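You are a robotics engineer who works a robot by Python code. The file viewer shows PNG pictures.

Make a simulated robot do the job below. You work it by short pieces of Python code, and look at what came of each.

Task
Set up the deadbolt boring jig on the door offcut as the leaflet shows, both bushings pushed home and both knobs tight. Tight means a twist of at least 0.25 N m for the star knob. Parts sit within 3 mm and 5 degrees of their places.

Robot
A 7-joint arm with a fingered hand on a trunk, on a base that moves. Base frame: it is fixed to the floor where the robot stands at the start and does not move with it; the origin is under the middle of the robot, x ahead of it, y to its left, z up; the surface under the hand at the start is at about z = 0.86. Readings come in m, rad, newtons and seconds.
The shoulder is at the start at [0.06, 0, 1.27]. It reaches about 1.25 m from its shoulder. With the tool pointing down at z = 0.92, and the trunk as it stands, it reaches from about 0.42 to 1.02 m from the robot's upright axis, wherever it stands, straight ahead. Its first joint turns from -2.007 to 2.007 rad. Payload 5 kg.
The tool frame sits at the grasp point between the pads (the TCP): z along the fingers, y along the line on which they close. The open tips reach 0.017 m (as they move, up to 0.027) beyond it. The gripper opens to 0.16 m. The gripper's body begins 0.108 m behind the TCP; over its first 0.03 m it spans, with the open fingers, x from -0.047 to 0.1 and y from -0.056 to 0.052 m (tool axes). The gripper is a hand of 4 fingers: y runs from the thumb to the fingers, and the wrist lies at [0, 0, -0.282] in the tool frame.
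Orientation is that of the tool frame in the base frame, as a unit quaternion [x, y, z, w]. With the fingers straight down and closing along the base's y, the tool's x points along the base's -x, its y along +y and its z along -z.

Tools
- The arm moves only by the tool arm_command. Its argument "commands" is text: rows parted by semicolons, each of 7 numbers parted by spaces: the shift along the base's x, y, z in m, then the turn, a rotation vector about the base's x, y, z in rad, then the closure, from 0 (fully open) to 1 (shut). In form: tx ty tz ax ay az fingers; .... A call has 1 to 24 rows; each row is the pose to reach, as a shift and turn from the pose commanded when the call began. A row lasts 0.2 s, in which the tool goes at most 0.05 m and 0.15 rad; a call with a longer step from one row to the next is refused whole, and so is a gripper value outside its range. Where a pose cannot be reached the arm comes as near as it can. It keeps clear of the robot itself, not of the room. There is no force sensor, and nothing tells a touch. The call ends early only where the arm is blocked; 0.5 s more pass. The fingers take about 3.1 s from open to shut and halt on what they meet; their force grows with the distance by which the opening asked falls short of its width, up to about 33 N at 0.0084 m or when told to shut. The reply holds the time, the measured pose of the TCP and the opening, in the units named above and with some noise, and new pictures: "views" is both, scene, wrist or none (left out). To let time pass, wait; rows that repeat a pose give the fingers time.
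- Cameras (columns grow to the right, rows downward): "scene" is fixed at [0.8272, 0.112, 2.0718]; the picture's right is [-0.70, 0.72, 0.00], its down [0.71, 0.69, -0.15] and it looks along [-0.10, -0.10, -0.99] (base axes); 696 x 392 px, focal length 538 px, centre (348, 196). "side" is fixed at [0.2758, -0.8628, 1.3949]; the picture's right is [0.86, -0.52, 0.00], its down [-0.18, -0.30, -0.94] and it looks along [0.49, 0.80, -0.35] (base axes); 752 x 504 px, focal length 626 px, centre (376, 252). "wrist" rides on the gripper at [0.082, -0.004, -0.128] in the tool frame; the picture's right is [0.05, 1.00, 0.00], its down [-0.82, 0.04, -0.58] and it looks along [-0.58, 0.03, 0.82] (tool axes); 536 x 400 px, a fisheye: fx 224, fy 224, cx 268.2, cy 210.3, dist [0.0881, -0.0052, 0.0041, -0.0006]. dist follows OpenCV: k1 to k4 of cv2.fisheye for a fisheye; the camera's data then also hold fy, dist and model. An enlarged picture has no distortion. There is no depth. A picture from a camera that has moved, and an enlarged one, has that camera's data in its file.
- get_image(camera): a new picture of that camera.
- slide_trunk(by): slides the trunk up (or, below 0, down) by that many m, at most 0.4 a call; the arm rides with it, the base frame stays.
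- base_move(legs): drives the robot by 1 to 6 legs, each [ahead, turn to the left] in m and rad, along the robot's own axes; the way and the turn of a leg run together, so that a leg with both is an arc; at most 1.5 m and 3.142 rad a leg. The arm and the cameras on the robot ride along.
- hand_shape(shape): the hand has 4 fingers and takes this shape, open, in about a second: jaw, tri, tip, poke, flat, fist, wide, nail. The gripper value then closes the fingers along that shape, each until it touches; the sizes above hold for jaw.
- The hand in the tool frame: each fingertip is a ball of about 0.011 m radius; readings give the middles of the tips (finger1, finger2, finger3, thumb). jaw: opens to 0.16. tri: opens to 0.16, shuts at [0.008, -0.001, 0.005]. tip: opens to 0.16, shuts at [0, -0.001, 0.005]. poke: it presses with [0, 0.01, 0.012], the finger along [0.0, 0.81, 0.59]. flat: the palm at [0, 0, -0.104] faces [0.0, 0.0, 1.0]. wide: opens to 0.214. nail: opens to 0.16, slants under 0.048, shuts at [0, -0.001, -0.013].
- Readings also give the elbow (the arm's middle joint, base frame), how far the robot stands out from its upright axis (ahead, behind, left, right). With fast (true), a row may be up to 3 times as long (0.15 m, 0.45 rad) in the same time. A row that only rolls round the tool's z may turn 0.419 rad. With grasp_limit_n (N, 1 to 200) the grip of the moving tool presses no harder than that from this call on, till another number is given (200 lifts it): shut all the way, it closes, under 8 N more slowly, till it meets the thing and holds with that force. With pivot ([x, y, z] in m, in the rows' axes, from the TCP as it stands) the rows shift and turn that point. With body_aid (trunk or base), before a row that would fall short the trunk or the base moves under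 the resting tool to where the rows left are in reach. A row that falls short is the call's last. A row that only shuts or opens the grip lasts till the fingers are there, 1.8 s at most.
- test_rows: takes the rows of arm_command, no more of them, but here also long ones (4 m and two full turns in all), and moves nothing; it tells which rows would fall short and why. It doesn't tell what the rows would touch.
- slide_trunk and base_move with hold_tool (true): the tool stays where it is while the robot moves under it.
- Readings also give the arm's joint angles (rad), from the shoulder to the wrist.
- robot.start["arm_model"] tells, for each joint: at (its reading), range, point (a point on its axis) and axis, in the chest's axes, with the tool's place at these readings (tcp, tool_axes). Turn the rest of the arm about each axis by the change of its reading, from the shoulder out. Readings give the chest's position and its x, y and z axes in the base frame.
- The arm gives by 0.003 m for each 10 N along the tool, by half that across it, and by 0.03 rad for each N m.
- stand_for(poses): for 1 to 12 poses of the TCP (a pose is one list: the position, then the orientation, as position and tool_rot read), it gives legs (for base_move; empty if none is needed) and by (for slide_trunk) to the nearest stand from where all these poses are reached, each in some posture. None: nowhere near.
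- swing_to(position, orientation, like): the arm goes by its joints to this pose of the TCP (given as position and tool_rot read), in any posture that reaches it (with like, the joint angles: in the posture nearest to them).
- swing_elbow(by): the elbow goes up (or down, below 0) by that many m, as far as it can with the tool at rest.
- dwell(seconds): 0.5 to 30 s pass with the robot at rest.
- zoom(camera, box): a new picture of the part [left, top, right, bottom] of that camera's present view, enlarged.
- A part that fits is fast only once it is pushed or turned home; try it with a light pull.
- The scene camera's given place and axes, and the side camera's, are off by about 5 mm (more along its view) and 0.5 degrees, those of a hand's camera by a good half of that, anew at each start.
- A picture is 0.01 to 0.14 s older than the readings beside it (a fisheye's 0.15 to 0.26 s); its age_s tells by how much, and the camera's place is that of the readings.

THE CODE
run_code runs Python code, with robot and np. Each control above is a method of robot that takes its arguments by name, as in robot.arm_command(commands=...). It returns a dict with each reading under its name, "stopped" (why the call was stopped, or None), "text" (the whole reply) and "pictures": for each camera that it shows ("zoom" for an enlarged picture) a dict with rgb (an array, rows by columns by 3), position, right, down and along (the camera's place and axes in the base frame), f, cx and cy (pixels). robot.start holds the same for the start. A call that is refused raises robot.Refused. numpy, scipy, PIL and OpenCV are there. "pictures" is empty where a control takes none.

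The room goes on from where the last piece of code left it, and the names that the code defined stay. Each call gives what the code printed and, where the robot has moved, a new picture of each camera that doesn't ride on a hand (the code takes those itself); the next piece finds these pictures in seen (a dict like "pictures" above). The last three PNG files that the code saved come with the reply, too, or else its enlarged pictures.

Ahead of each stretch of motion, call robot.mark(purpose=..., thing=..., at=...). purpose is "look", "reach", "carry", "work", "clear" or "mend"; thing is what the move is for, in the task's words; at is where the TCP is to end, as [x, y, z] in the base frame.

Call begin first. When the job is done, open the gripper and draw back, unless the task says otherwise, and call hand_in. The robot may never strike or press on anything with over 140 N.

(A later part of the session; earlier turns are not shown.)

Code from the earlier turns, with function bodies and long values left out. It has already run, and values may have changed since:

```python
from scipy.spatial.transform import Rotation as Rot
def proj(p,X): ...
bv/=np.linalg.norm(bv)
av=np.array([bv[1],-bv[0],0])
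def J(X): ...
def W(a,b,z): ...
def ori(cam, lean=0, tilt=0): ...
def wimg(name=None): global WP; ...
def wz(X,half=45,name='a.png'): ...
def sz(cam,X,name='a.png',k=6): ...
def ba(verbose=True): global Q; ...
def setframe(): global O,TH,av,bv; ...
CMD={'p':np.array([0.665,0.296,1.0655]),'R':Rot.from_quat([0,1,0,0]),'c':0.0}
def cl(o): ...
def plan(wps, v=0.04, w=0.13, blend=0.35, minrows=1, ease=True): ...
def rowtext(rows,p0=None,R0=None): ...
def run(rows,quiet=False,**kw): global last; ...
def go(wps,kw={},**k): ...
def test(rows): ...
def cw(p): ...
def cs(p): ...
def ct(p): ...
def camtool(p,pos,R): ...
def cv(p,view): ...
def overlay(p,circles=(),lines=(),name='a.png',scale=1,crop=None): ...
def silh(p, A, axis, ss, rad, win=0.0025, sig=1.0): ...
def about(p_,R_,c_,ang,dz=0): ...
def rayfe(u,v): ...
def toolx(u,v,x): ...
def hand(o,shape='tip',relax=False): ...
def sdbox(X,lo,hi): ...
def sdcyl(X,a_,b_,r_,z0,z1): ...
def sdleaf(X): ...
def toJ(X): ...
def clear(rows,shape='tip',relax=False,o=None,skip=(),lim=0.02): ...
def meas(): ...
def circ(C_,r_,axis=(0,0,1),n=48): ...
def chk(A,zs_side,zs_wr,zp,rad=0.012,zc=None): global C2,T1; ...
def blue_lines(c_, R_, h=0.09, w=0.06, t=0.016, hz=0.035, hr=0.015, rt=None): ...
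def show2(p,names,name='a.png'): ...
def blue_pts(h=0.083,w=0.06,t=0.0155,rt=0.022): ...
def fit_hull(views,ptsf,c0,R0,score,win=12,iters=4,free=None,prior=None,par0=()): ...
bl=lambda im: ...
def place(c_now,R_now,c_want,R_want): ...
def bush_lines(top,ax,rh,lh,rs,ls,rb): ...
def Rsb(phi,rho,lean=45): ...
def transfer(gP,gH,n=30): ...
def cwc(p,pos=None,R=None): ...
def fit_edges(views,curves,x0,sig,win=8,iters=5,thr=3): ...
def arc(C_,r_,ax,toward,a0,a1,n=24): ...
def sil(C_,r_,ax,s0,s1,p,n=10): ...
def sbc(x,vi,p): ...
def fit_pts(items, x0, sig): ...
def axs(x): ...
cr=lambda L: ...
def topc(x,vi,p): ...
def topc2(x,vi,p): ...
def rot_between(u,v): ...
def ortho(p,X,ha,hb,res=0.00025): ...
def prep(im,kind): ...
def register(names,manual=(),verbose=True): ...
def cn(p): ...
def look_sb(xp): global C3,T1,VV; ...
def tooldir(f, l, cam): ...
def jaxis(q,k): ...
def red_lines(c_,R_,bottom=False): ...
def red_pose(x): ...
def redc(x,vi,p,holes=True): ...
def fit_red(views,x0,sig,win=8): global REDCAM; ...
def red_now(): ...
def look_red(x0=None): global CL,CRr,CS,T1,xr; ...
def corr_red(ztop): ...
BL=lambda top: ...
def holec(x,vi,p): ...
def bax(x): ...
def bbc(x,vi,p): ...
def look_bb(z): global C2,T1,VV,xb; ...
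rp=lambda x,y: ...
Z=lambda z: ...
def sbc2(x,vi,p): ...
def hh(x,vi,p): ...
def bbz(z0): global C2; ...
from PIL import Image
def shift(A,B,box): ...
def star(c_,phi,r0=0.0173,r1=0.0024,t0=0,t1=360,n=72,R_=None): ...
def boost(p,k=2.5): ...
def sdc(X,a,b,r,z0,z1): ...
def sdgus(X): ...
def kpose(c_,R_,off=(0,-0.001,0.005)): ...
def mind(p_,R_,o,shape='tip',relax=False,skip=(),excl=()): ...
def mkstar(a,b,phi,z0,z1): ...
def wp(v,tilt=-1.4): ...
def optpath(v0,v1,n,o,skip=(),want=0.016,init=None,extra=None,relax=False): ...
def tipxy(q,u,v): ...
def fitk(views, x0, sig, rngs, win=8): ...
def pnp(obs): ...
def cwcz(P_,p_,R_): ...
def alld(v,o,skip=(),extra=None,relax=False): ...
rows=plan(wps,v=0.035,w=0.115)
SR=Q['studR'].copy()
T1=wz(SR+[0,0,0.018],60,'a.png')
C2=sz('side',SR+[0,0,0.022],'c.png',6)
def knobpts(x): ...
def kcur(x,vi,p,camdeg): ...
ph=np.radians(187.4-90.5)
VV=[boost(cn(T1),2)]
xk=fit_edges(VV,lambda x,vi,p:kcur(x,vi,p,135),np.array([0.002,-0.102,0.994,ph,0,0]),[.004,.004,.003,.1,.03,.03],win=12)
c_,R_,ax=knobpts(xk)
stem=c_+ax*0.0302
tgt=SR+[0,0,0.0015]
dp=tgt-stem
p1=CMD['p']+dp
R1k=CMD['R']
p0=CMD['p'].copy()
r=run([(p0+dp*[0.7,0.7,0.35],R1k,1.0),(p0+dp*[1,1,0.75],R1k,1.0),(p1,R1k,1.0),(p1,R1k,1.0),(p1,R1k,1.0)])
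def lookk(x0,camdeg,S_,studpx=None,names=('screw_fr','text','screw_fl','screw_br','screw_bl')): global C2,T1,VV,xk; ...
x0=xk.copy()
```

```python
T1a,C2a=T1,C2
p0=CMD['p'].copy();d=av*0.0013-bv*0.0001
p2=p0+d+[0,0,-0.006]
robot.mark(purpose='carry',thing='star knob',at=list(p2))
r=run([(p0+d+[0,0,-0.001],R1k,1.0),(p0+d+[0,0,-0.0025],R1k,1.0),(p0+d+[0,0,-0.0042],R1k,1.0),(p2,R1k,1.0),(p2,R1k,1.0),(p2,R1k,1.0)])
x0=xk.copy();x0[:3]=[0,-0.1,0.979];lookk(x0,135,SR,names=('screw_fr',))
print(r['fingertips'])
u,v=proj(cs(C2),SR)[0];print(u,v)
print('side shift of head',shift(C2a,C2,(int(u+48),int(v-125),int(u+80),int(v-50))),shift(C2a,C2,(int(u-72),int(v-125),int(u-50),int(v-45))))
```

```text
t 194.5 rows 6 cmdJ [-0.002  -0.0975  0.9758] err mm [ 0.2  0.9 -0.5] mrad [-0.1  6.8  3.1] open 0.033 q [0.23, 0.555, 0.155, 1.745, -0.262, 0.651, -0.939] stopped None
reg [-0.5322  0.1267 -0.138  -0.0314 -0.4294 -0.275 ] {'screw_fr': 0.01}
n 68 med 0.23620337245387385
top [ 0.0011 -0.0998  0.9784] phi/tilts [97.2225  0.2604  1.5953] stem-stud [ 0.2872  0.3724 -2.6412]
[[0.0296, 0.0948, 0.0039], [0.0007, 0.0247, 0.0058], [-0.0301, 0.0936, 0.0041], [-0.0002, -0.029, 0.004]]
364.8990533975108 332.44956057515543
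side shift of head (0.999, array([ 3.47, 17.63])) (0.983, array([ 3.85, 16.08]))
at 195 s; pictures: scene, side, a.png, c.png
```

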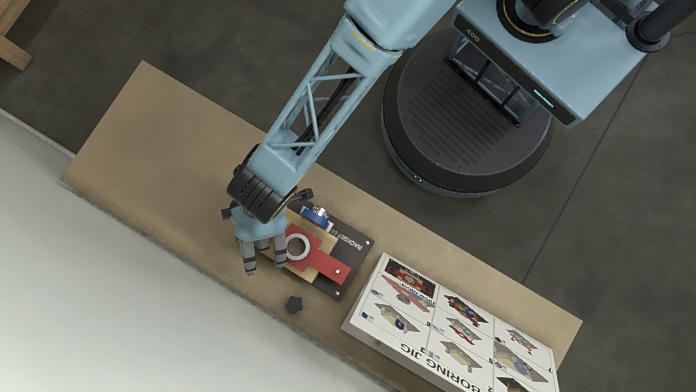

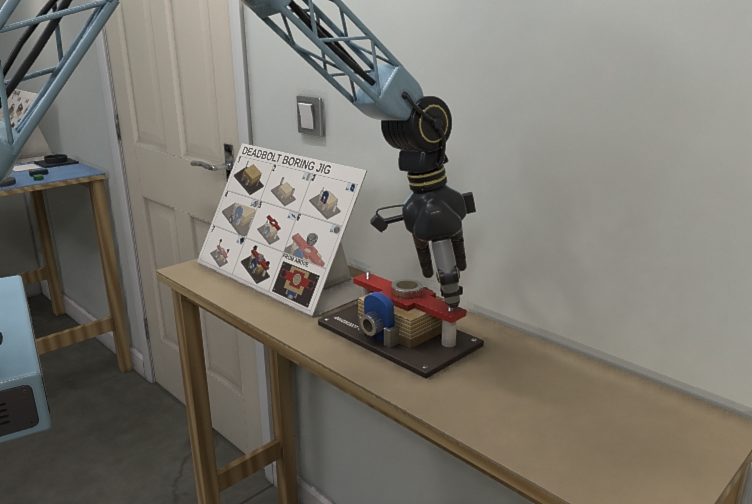

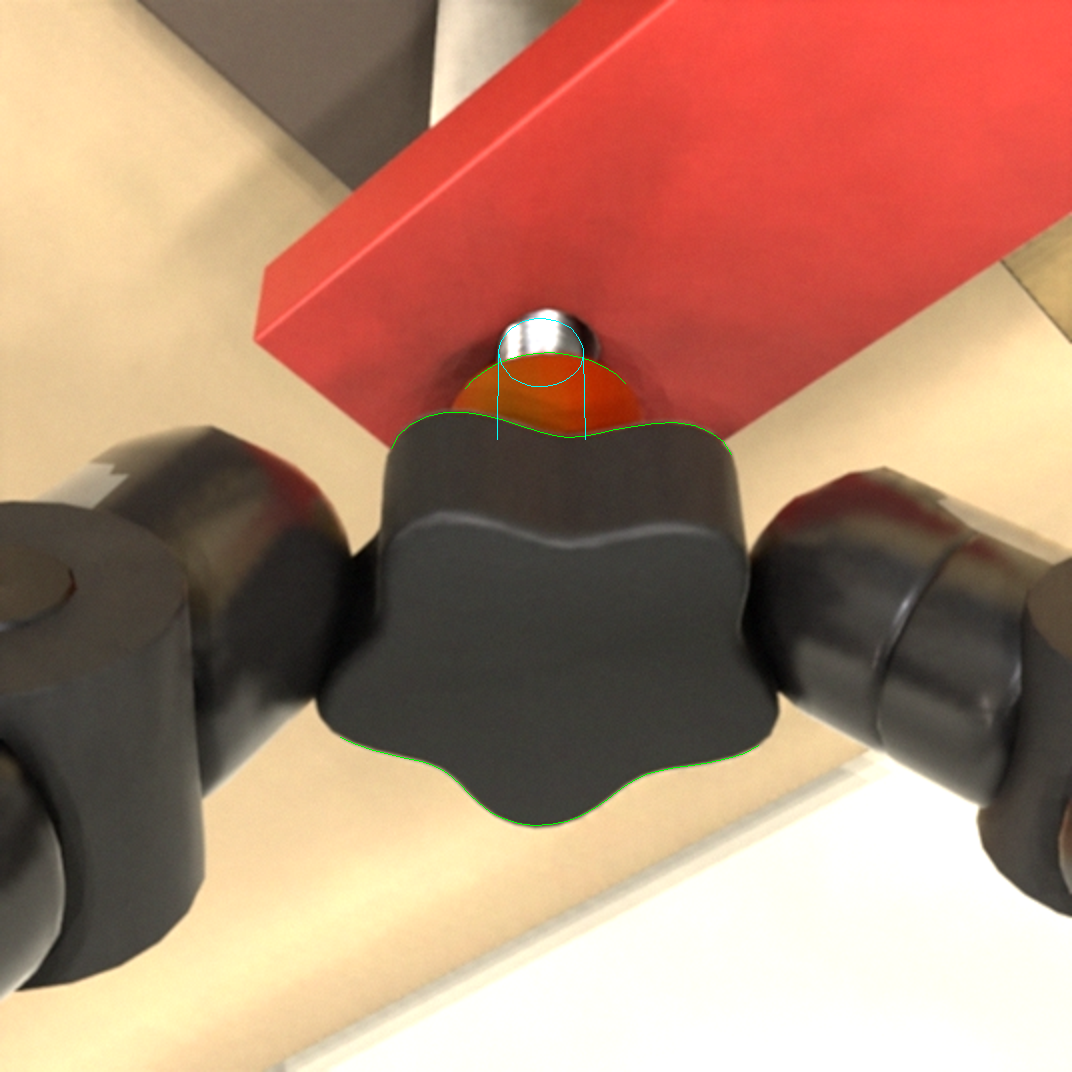

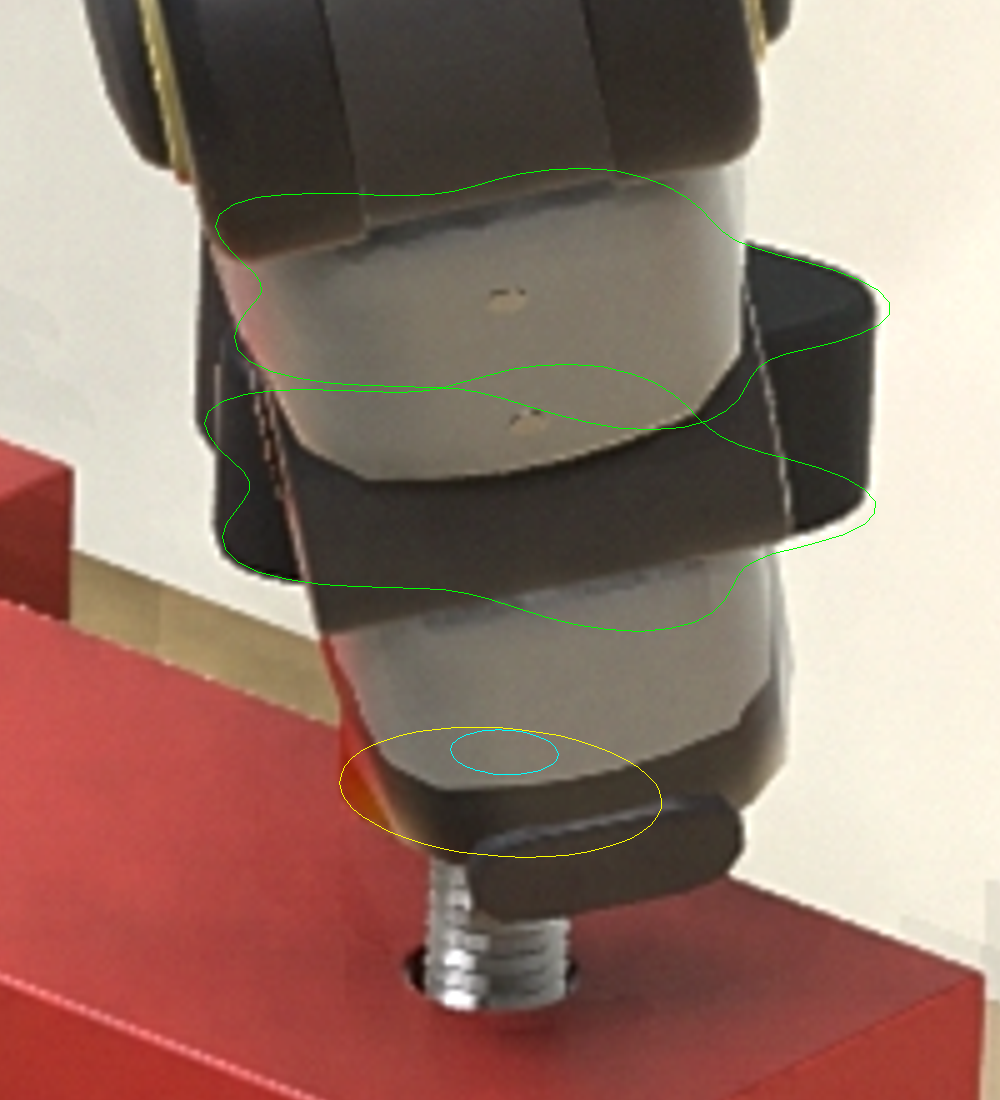

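```python
def sidez(C2a,C2b,z):
    u,v=proj(cs(C2a),W(0,-0.1,z))[0]
    s=shift(C2a,C2b,(int(u+48),int(v-18),int(u+80),int(v+55)));return s
T1a,C2a=T1,C2;za=xk[2]
p0=CMD['p'].copy();p3=p0+[0,0,-0.004]
r=run([(p0+[0,0,-0.002],R1k,1.0),(p3,R1k,1.0),(p3,R1k,1.0),(p3,R1k,1.0)])
x0=xk.copy();x0[:3]=[0,-0.1,0.975];lookk(x0,135,SR,names=('screw_fr',))
print(r['fingertips'],sidez(C2a,C2,za))
```

```text
t 195.4 rows 4 cmdJ [-0.002  -0.0975  0.9718] err mm [-0.9  0.9 -1.3] mrad [-0.1  6.8  3.1] open 0.033 q [0.229, 0.56, 0.154, 1.749, -0.262, 0.644, -0.937] stopped None
reg [-0.3663 -0.3234 -0.3513  0.3903 -0.3737 -0.0614] {'screw_fr': 0.01}
n 68 med 0.21123273640995482
top [ 0.0012 -0.0997  0.9746] phi/tilts [97.176   0.197   1.5449] stem-stud [ 0.4186  0.4435 -6.5248]
[[0.0296, 0.0948, 0.0039], [0.0007, 0.0247, 0.0058], [-0.0301, 0.0936, 0.0041], [0.0002, -0.0301, 0.0041]] (0.999, array([-1.08, 13.4 ]))
at 195 s; pictures: scene, side, a.png, c.png
```

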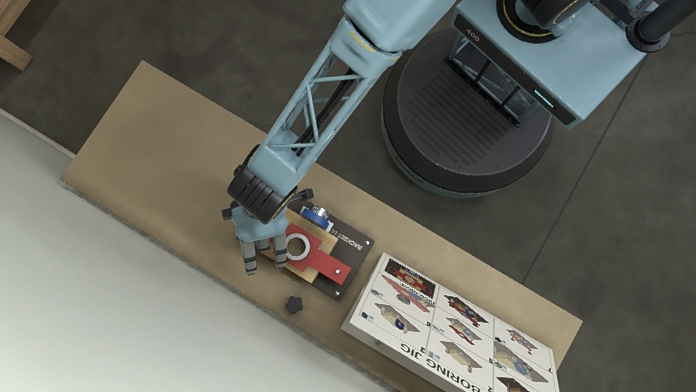

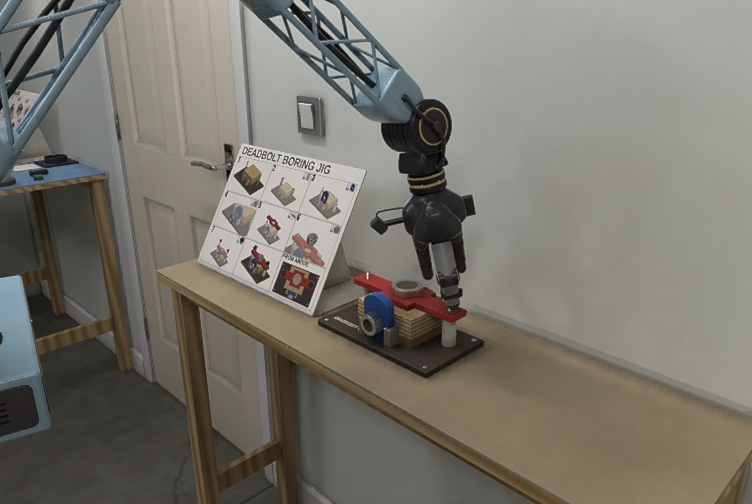

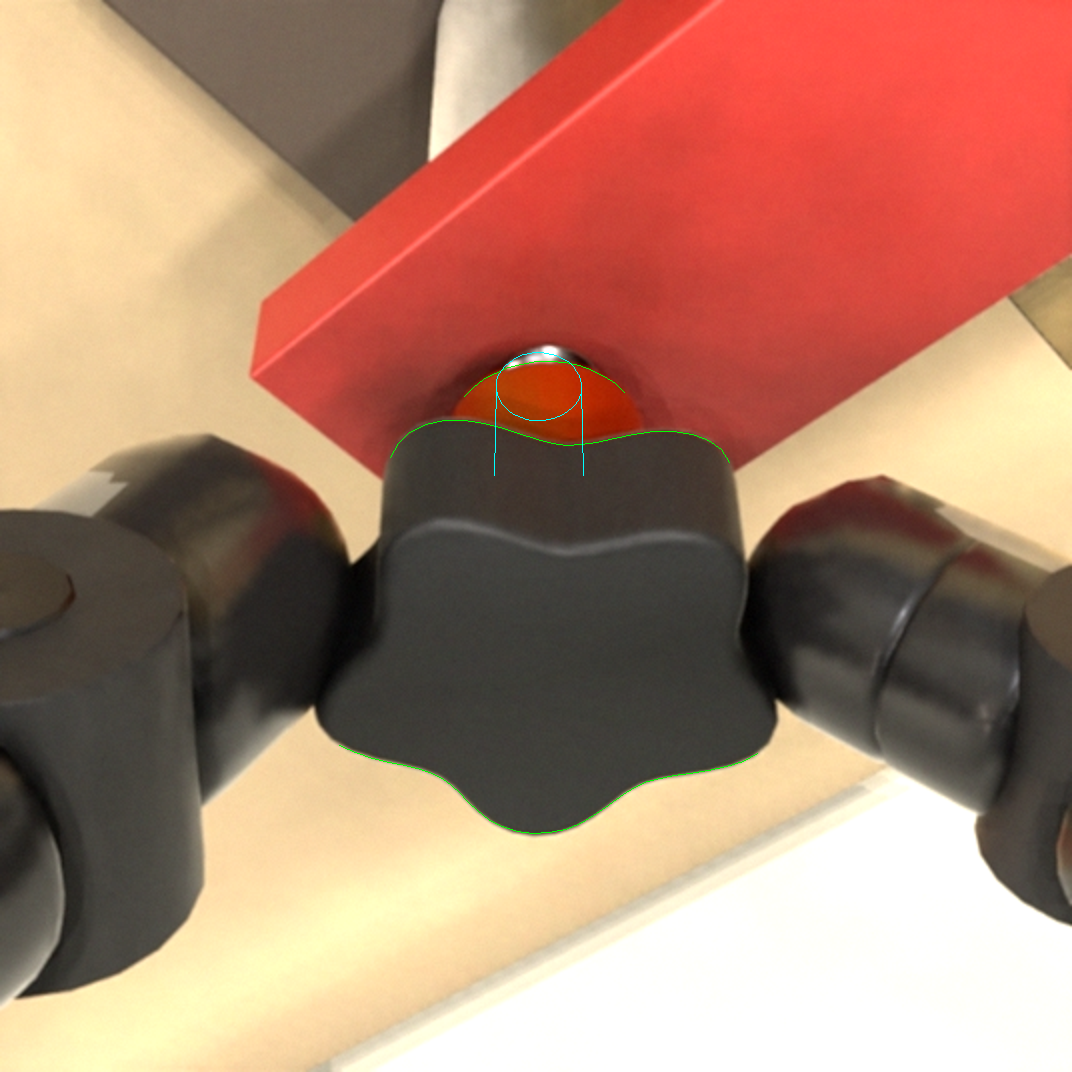

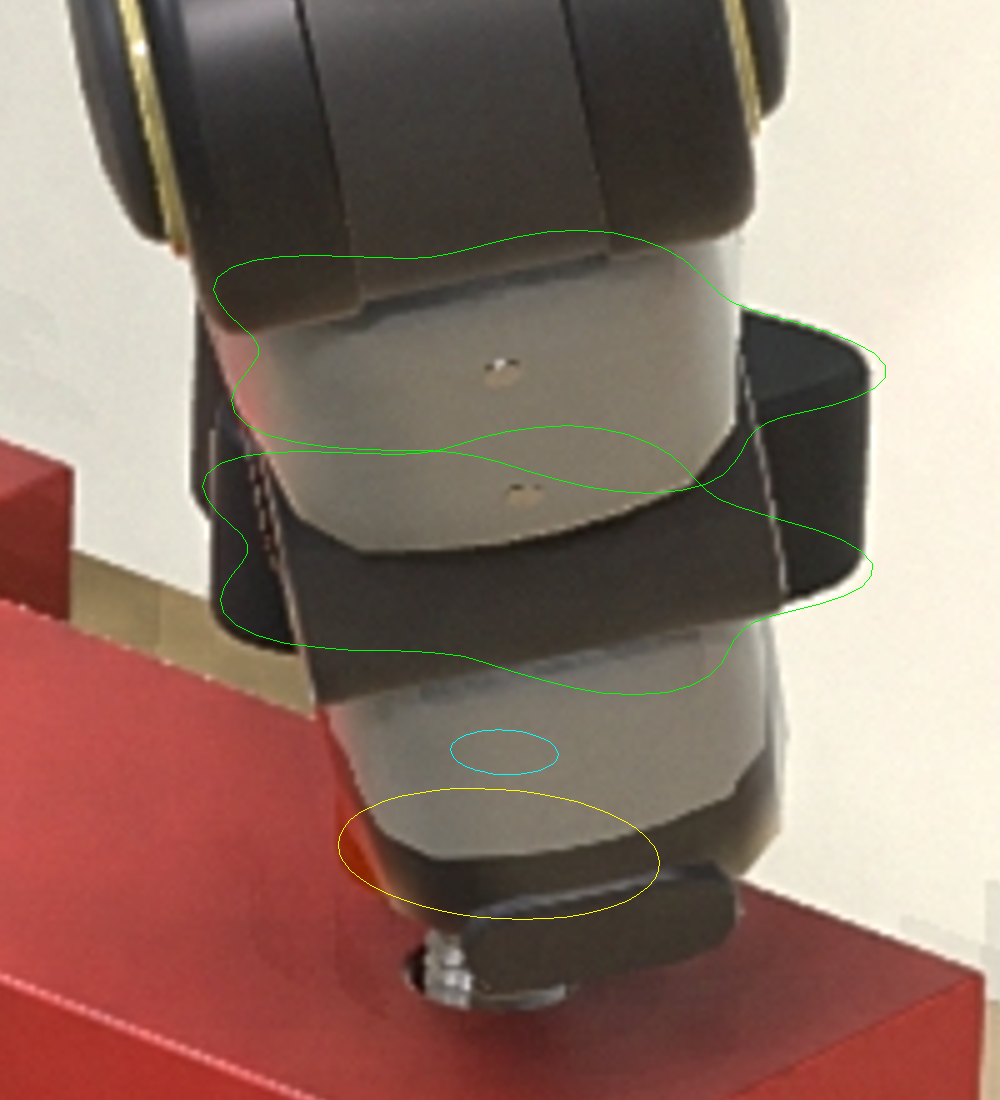

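```python
T1a,C2a=T1,C2;za=xk[2]
p0=CMD['p'].copy();p3=p0+[0,0,-0.004]
r=run([(p0+[0,0,-0.002],R1k,1.0),(p3,R1k,1.0),(p3,R1k,1.0),(p3,R1k,1.0)])
x0=xk.copy();x0[:3]=[0,-0.1,0.972];lookk(x0,135,SR,names=('screw_fr',))
print(r['fingertips'],sidez(C2a,C2,za))
```

```text
t 196.3 rows 4 cmdJ [-0.002  -0.0975  0.9678] err mm [ 1.2 -1.1  0.6] mrad [-0.7  4.9  3.1] open 0.033 q [0.23, 0.562, 0.154, 1.751, -0.264, 0.637, -0.937] stopped None
reg [-0.7294  0.6833  0.101  -0.5238 -0.477  -0.5082] {'screw_fr': 0.01}
n 68 med 0.22708126566222087
top [ 0.0007 -0.1     0.9728] phi/tilts [97.5517  0.8833  0.9244] stem-stud [ 0.2225  0.4935 -8.2876]
[[0.0296, 0.0948, 0.0039], [0.0007, 0.0247, 0.0058], [-0.0301, 0.0936, 0.0041], [0.0002, -0.0301, 0.0041]] (0.998, array([1.18, 8.32]))
at 196 s; pictures: scene, side, a.png, c.png
```

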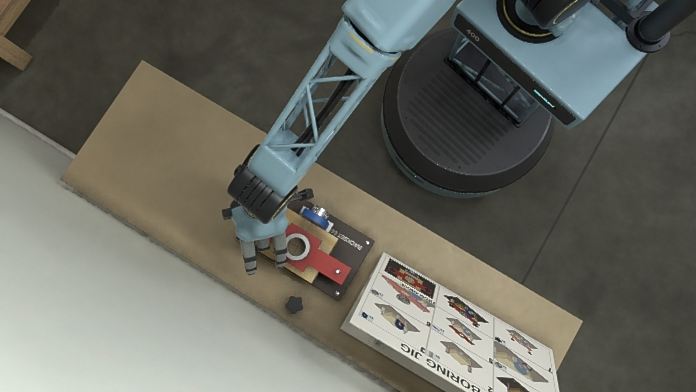

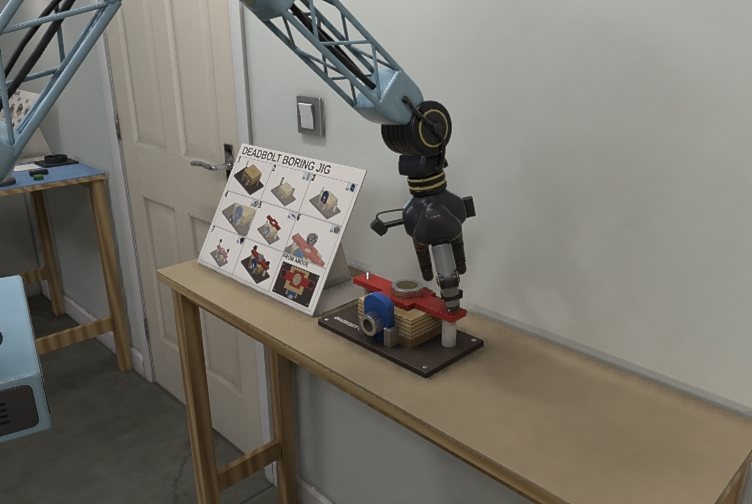

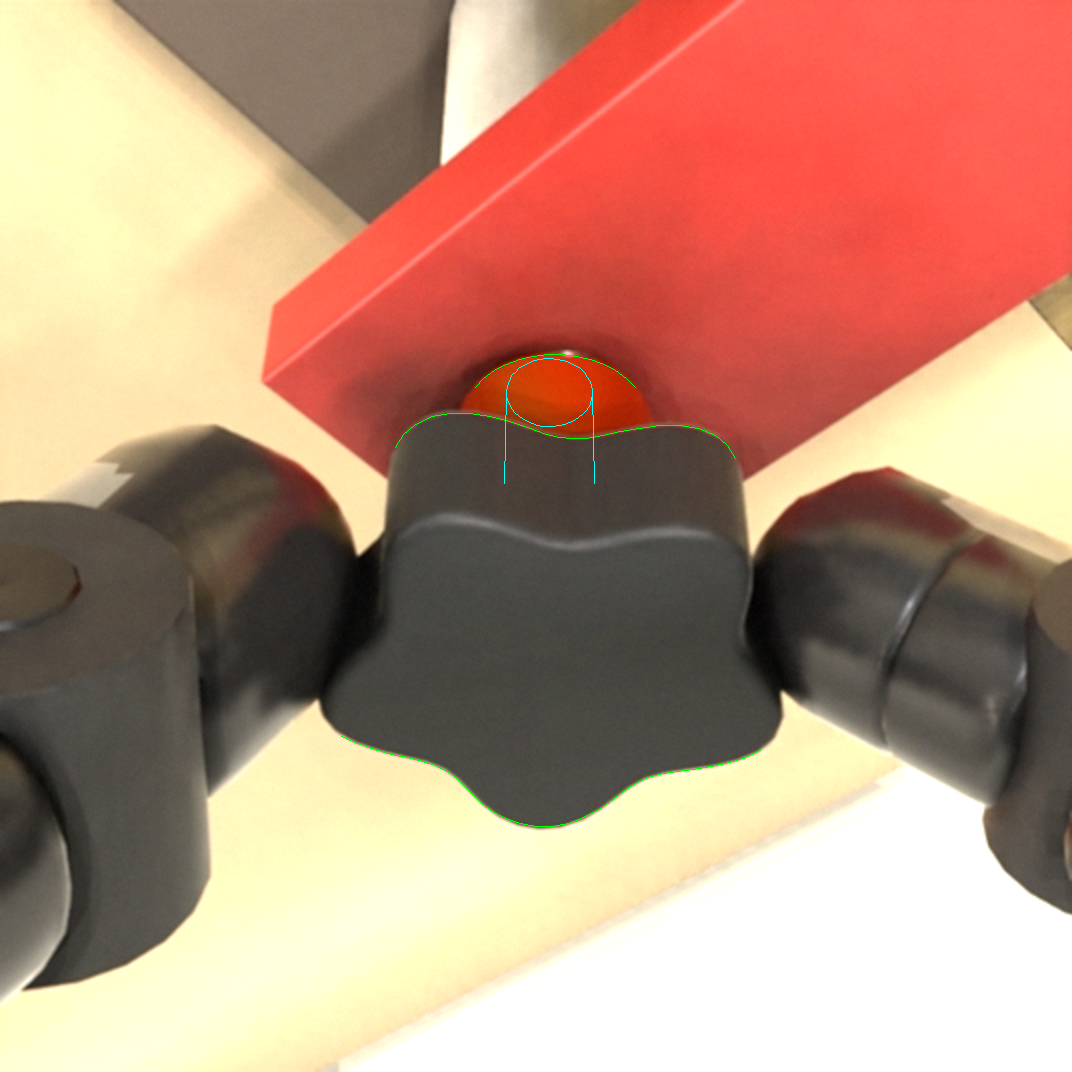

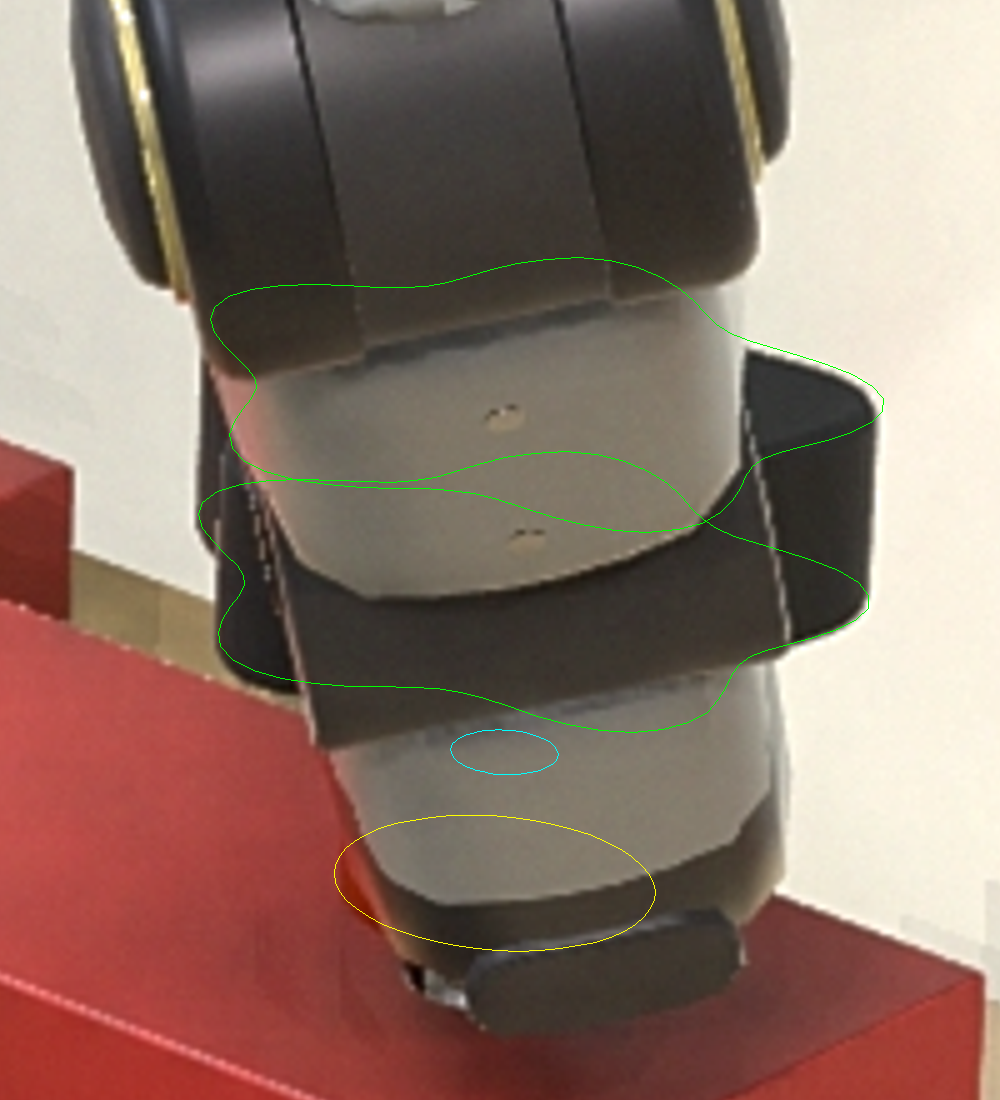

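```python
xc=fit_edges([boost(cwc(T1),2)],lambda x,vi,p:kcur(x,vi,p,135),np.array([0.001,-0.1,0.972,xk[3],0,0]),[.003,.003,.001,.1,.01,.01],win=10);print(xc)
cen=0.5*(W(xc[0],xc[1],0)+SR*[1,1,0]);print(J(cen))
pA,RA=CMD['p'].copy(),CMD['R']
def stroke(pA,RA,cen,a0,a1,dz,c,step=0.145,ease=True):
    n=int(np.ceil(abs(np.radians(a1-a0))/step+(1 if ease else 0)));wt=np.ones(n)
    if ease: wt[0]=0.55;wt[-1]=0.45
    s=np.cumsum(wt)/wt.sum()
    return [about(pA,RA,cen,np.radians(a0+(a1-a0)*t),dz(a0+(a1-a0)*t))+(c,) for t in s]
dzf=lambda a:0.00125*a/360
full=stroke(pA,RA,cen,0,-216,dzf,1.0);clear(full,relax=True,o=0.034,skip=('studR','spR'),lim=0.03);test(full)
rows=stroke(pA,RA,cen,0,-108,dzf,1.0)
robot.mark(purpose='work',thing='star knob',at=list(full[-1][0]))
r=run(rows+[rows[-1]])
x0=xk.copy();x0[:3]=[0,-0.1,0.9716];x0[3]-=np.radians(108);lookk(x0,27,SR,names=('screw_fr','screw_br','cross'))
print(r['fingertips'])
```

```text
n 68 med 0.2292878428509154
[ 0.0001 -0.1008  0.9721  1.7008  0.016   0.0102]
[ 0.0001 -0.1004  0.    ]
wall 19 (cam,row 17); wood 24 (f1tip,row 1); redA 13 (thumbtip,row 22); redM 12 (f1tip,row 0); bigB 8 (f1tip,row 0)
every row is in reach
fingertips at the last pose, as now bent (base frame): [[0.808, -0.173, 0.959], [0.862, -0.119, 0.962], [0.787, -0.118, 0.972], [0.913, -0.098, 0.962]]
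t 199.5 rows 15 cmdJ [ 0.0035 -0.0994  0.9674] err mm [-1.1  0.6 -0.4] mrad [-0.4 -2.7 -2.3] open 0.0328 q [-0.143, 0.759, -0.347, 1.426, 0.059, 1.121, 0.707] stopped None
screw_fr no match 0.31
cross no match 0.16
reg [-0.8032 -0.8852 -0.2283  0.7582 -0.5831 -0.3998] {'screw_br': 0.01}
n 68 med 0.23964166827635472
top [ 0.0002 -0.0986  0.9719] phi/tilts [-7.554   0.5168 -0.9394] stem-stud [ 0.663   1.7083 -9.1745]
[[0.0296, 0.0948, 0.0039], [0.0003, 0.0239, 0.0059], [-0.0301, 0.0936, 0.0041], [0.0003, -0.0289, 0.0031]]
at 199 s; pictures: scene, side, a.png, c.png
```

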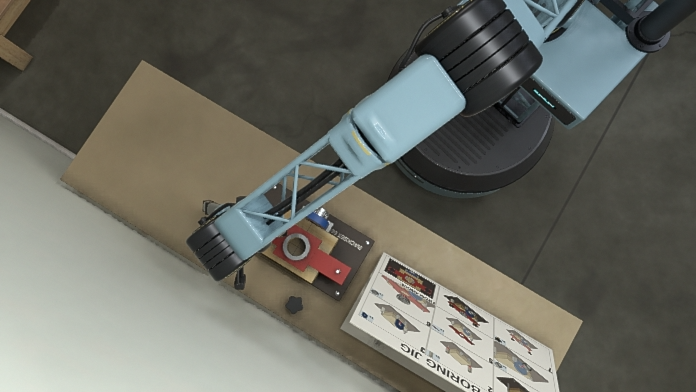

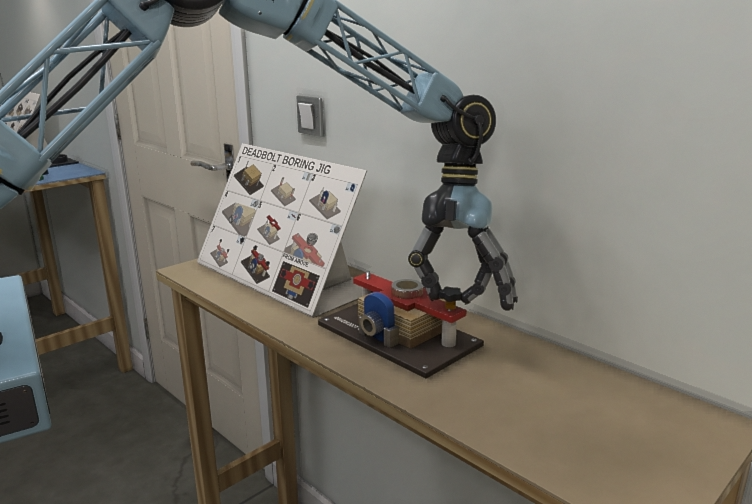

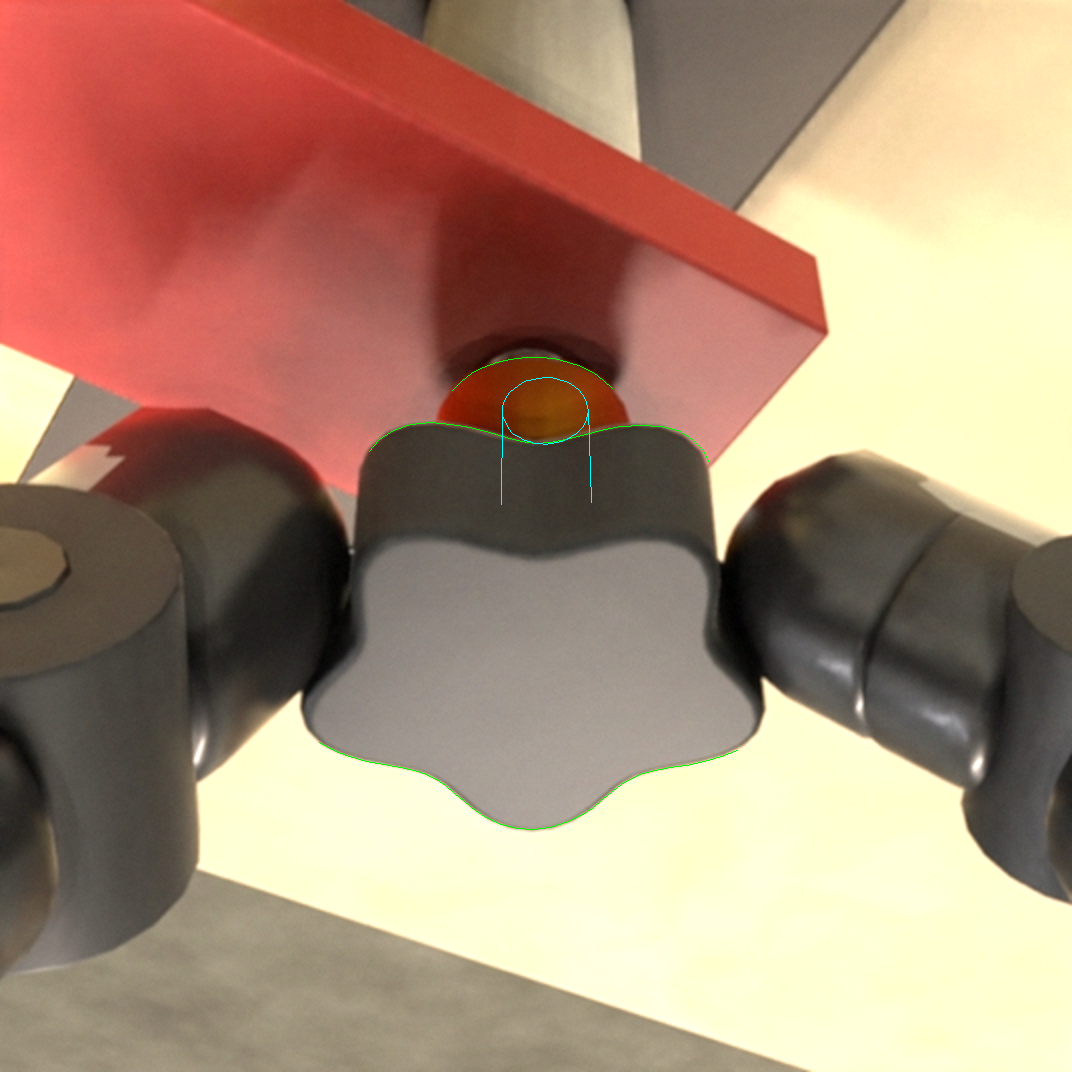

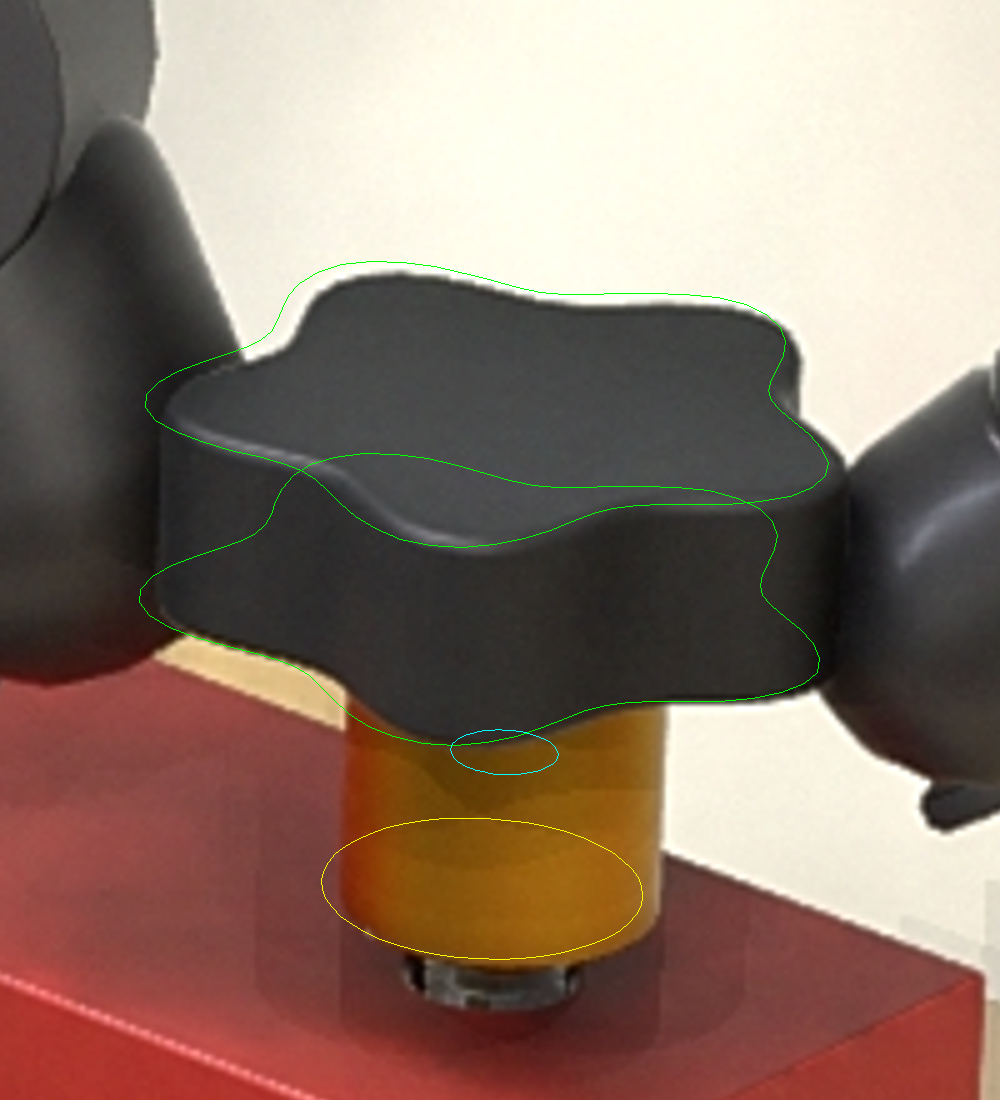

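```python
def sidefit(P_,S_,z0,phi0,rng=(-62,62),stem=True,win=6,show=None):
    q=boost(cs(P_),1.8);s=J(S_);az=np.degrees(np.arctan2((S_-q['position'])@bv,(S_-q['position'])@av))
    lat=np.array([-np.sin(np.radians(az)),np.cos(np.radians(az))]);dn=np.array([0,0,-1.])
    def cur(x,vi,p):
        c_=W(s[0]+lat[0]*x[2],s[1]+lat[1]*x[2],x[0]);L=[star(c_,x[1],0.01745,0.0024,az+rng[0],az+rng[1],34)]
        if stem: L+=[arc(c_+dn*0.0302,0.0088,dn,p['position']-c_,-60,60,16)]+sil(c_,0.009,dn,0.021,0.028,p,5)
        return L
    x=fit_edges([q],cur,np.array([z0,phi0,0.]),[.003,.2,.001],win=win)
    print('top z %.4f phi %.1f lat %.2f mm'%(x[0],np.degrees(x[1]),x[2]*1000))
    if show:
        u,v=proj(q,S_)[0];overlay(q,lines=[(L,'lime') for L in cur(x,0,q)],name=show,scale=4,crop=(int(u-110),int(v-140),int(u+110),int(v+80)))
    return x
xs=sidefit(C2,SR,0.9713,np.radians(-7.5),show='b.png')
rows=stroke(pA,RA,cen,-108,-216,lambda a:dzf(a)+0.0005*(a+108)/108,1.0)
r=run(rows+[rows[-1]])
C2=sz('side',SR+[0,0,0.02],'c.png',6);wimg('w.png')
print(r['fingertips'])
```

```text
n 60 med 0.2415518667635646
top z 0.9720 phi -7.2 lat -0.02 mm
t 202.5 rows 15 cmdJ [-0.     -0.1041  0.9665] err mm [-0.3  0.2  0.8] mrad [-4.3  1.  -1.8] open 0.0328 q [-0.168, 0.822, -0.627, 1.424, 0.628, 1.26, 2.145] stopped None
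[[0.0296, 0.0948, 0.0039], [-0.0004, 0.0259, 0.0061], [-0.0301, 0.0936, 0.0041], [-0.0002, -0.0271, 0.0033]]
at 203 s; pictures: scene, side, b.png, c.png, w.png
```

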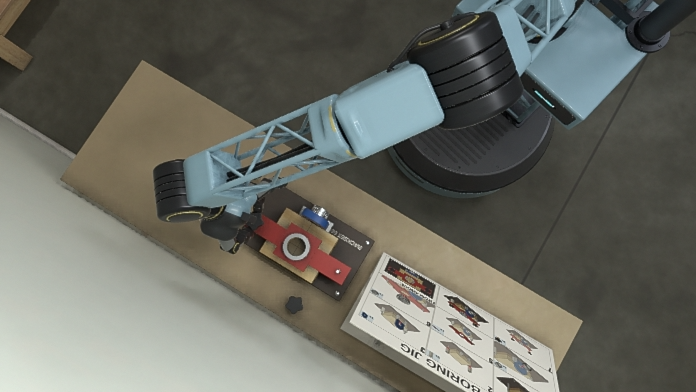

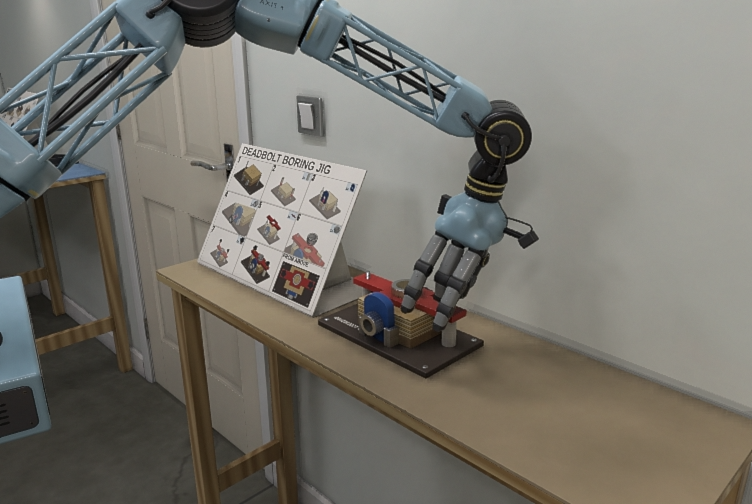

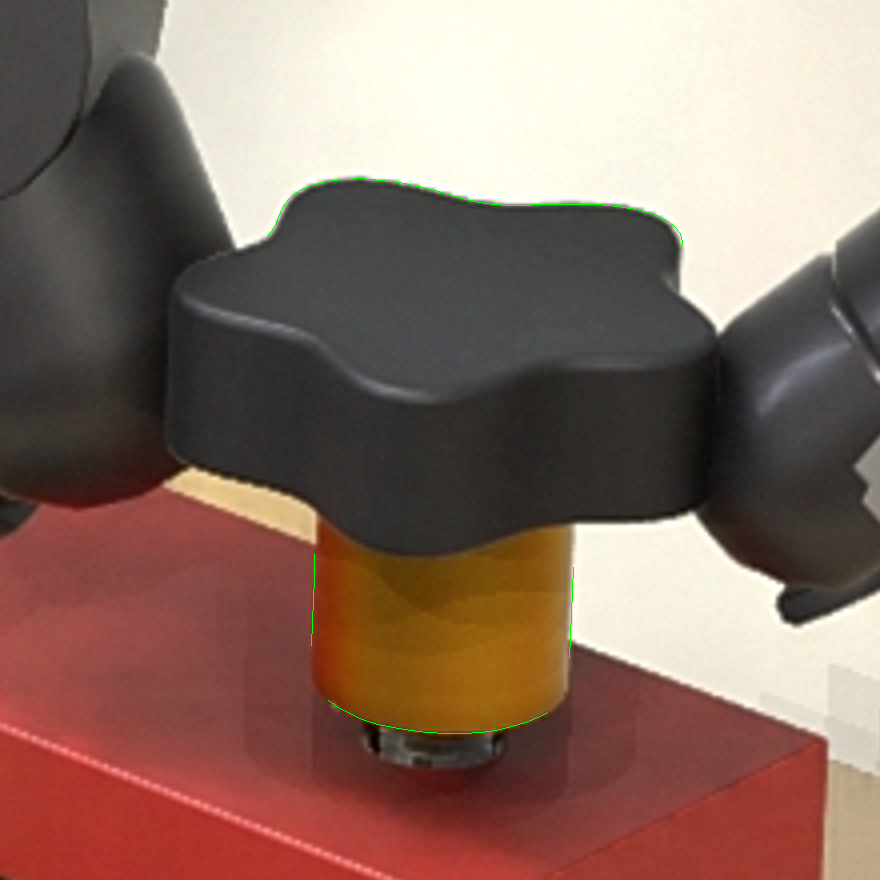

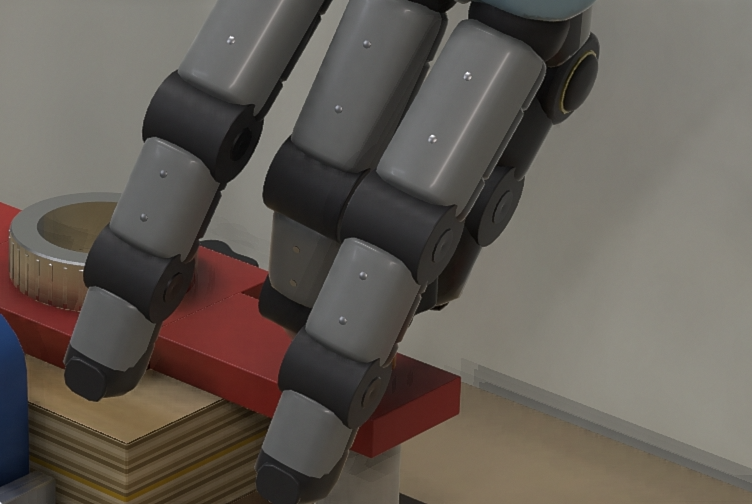

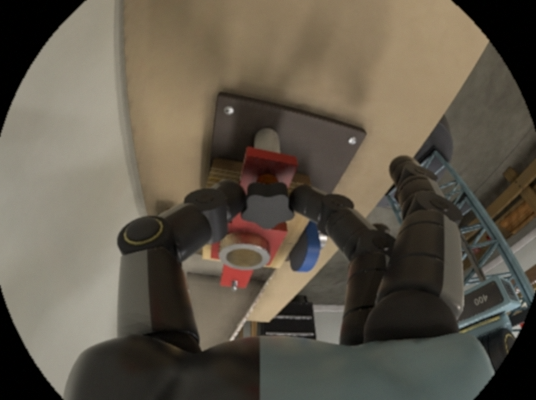

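```python
T1=wz(SR+[0,0,0.01],60,'a.png')
xc=fit_edges([boost(cwc(T1),2)],lambda x,vi,p:kcur(x,vi,p,-81),np.array([0.0,-0.1,0.9715,np.radians(-115),0,0]),[.003,.003,.001,.1,.01,.01],win=10);print(xc,np.degrees(xc[3]))
def rolls(p_,c0,c1,cl_,dz=0,step=0.41,ease=True):
    n=int(np.ceil(abs(np.radians(c1-c0))/step+(0.9 if ease else 0)));wt=np.ones(n)
    if ease and n>1: wt[0]=0.6;wt[-1]=0.5
    s=np.cumsum(wt)/wt.sum()
    return [(p_+[0,0,dz*t],ori(c0+(c1-c0)*t),cl_) for t in s]
c50=cl(0.05);pR=cen+[0,0,0.9706]
phi=np.degrees(xc[3]);camn=phi+90+36+72*3;print(camn)
rows=[(CMD['p']+[0,0,0.001],CMD['R'],c50)]+plan([(pR,ori(-75),c50)],w=0.14,minrows=2)[-2:]
rows=[(rows[0][0],rows[0][1],c50)]+[(p_,R_,c50) for p_,R_,c_ in rows[1:]]
rows2=rolls(pR,-75,camn,c50)
clear(rows+rows2,o=0.05,skip=('studR','spR'),lim=0.025);test(rows+rows2)
print([round((b[1]*a[1].inv()).magnitude(),3) for a,b in zip(rows+rows2,(rows+rows2)[1:])])
```

```text
n 60 med 0.47987445526195377
[ 0.0004 -0.1063  0.9785 -1.9847  0.0012 -0.001 ] -113.71407265842596
228.28592734157405
wall 20 (f1tip,row 10); blue 19 (f3tip,row 17); redA 17 (f2tip,row 13); bigB 22 (f3tip,row 15)
every row is in reach
fingertips at the last pose, as now bent (base frame): [[0.787, -0.088, 0.967], [0.862, -0.094, 0.965], [0.816, -0.035, 0.967], [0.908, -0.119, 0.968]]
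[0.227, 0.022, 0.242, 0.404, 0.404, 0.404, 0.404, 0.404, 0.404, 0.404, 0.404, 0.404, 0.404, 0.404, 0.404, 0.202]
at 203 s; pictures: scene, side, a.png
```

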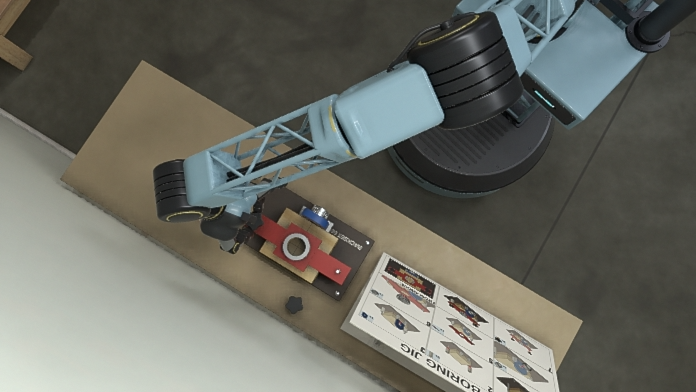

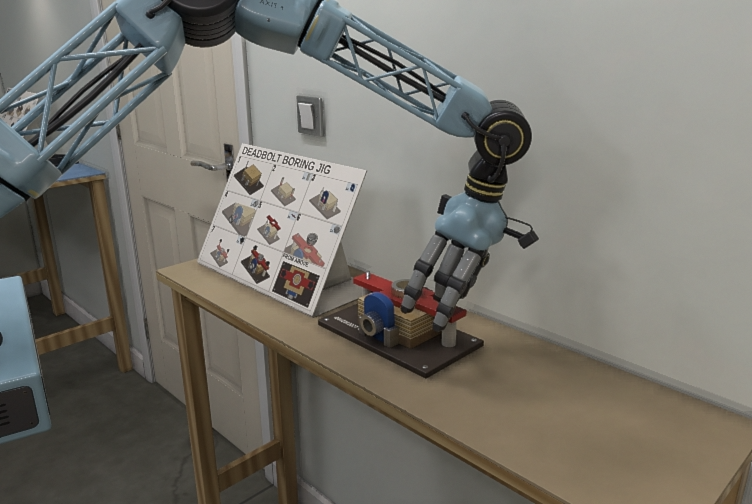

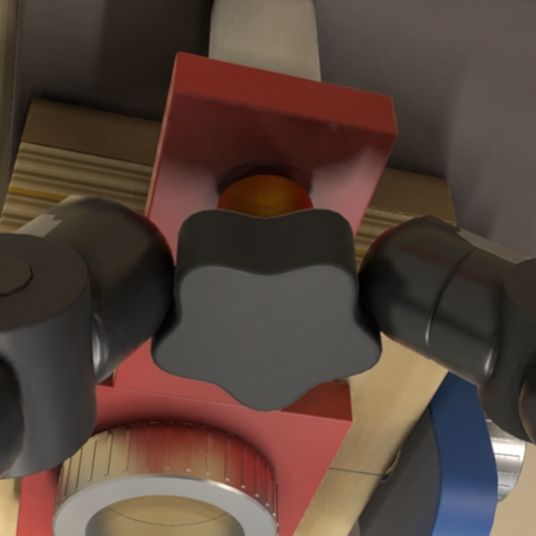

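```python
p0,R0_=CMD['p'].copy(),CMD['R']
camn=155.0
rows=[(p0+[0,0,0.0015],R0_,c50),(0.5*(p0+[0,0,0.0015])+0.5*pR,ori(-78,6.5,-0.7),c50),(pR,ori(-73),c50)]+rolls(pR,-73,camn,c50)
print([round((b[1]*a[1].inv()).magnitude(),3) for a,b in zip(rows,rows[1:])])
robot.mark(purpose='reach',thing='star knob',at=list(pR))
run(rows[:1])
r=run(rows[1:]+[rows[-1]])
print(r['fingertips'])
C2=sz('side',SR+[0,0,0.02],'c.png',6);wimg();T1=wz(SR+[0,0,0.012],60,'a.png')
```

```text
[0.125, 0.143, 0.236, 0.394, 0.394, 0.394, 0.394, 0.394, 0.394, 0.394, 0.394, 0.394, 0.197]
t 203.2 rows 1 cmdJ [-0.     -0.1041  0.968 ] err mm [ 1.4  0.4 -1.2] mrad [-1.9 -3.  -0.6] open 0.0352 q [-0.166, 0.82, -0.625, 1.424, 0.63, 1.26, 2.142] stopped None
t 206.8 rows 14 cmdJ [ 0.0001 -0.1004  0.9706] err mm [-1.3  0.5 -1.1] mrad [-3.8  2.4  0.9] open 0.0501 q [0.312, 0.665, 0.244, 1.559, -0.188, 0.944, -1.374] stopped None
[[0.0295, 0.1243, -0.0147], [0.0002, 0.0353, 0.0057], [-0.0301, 0.1255, -0.0141], [0.0008, -0.0374, 0.004]]
at 207 s; pictures: scene, side, c.png, a.png
```

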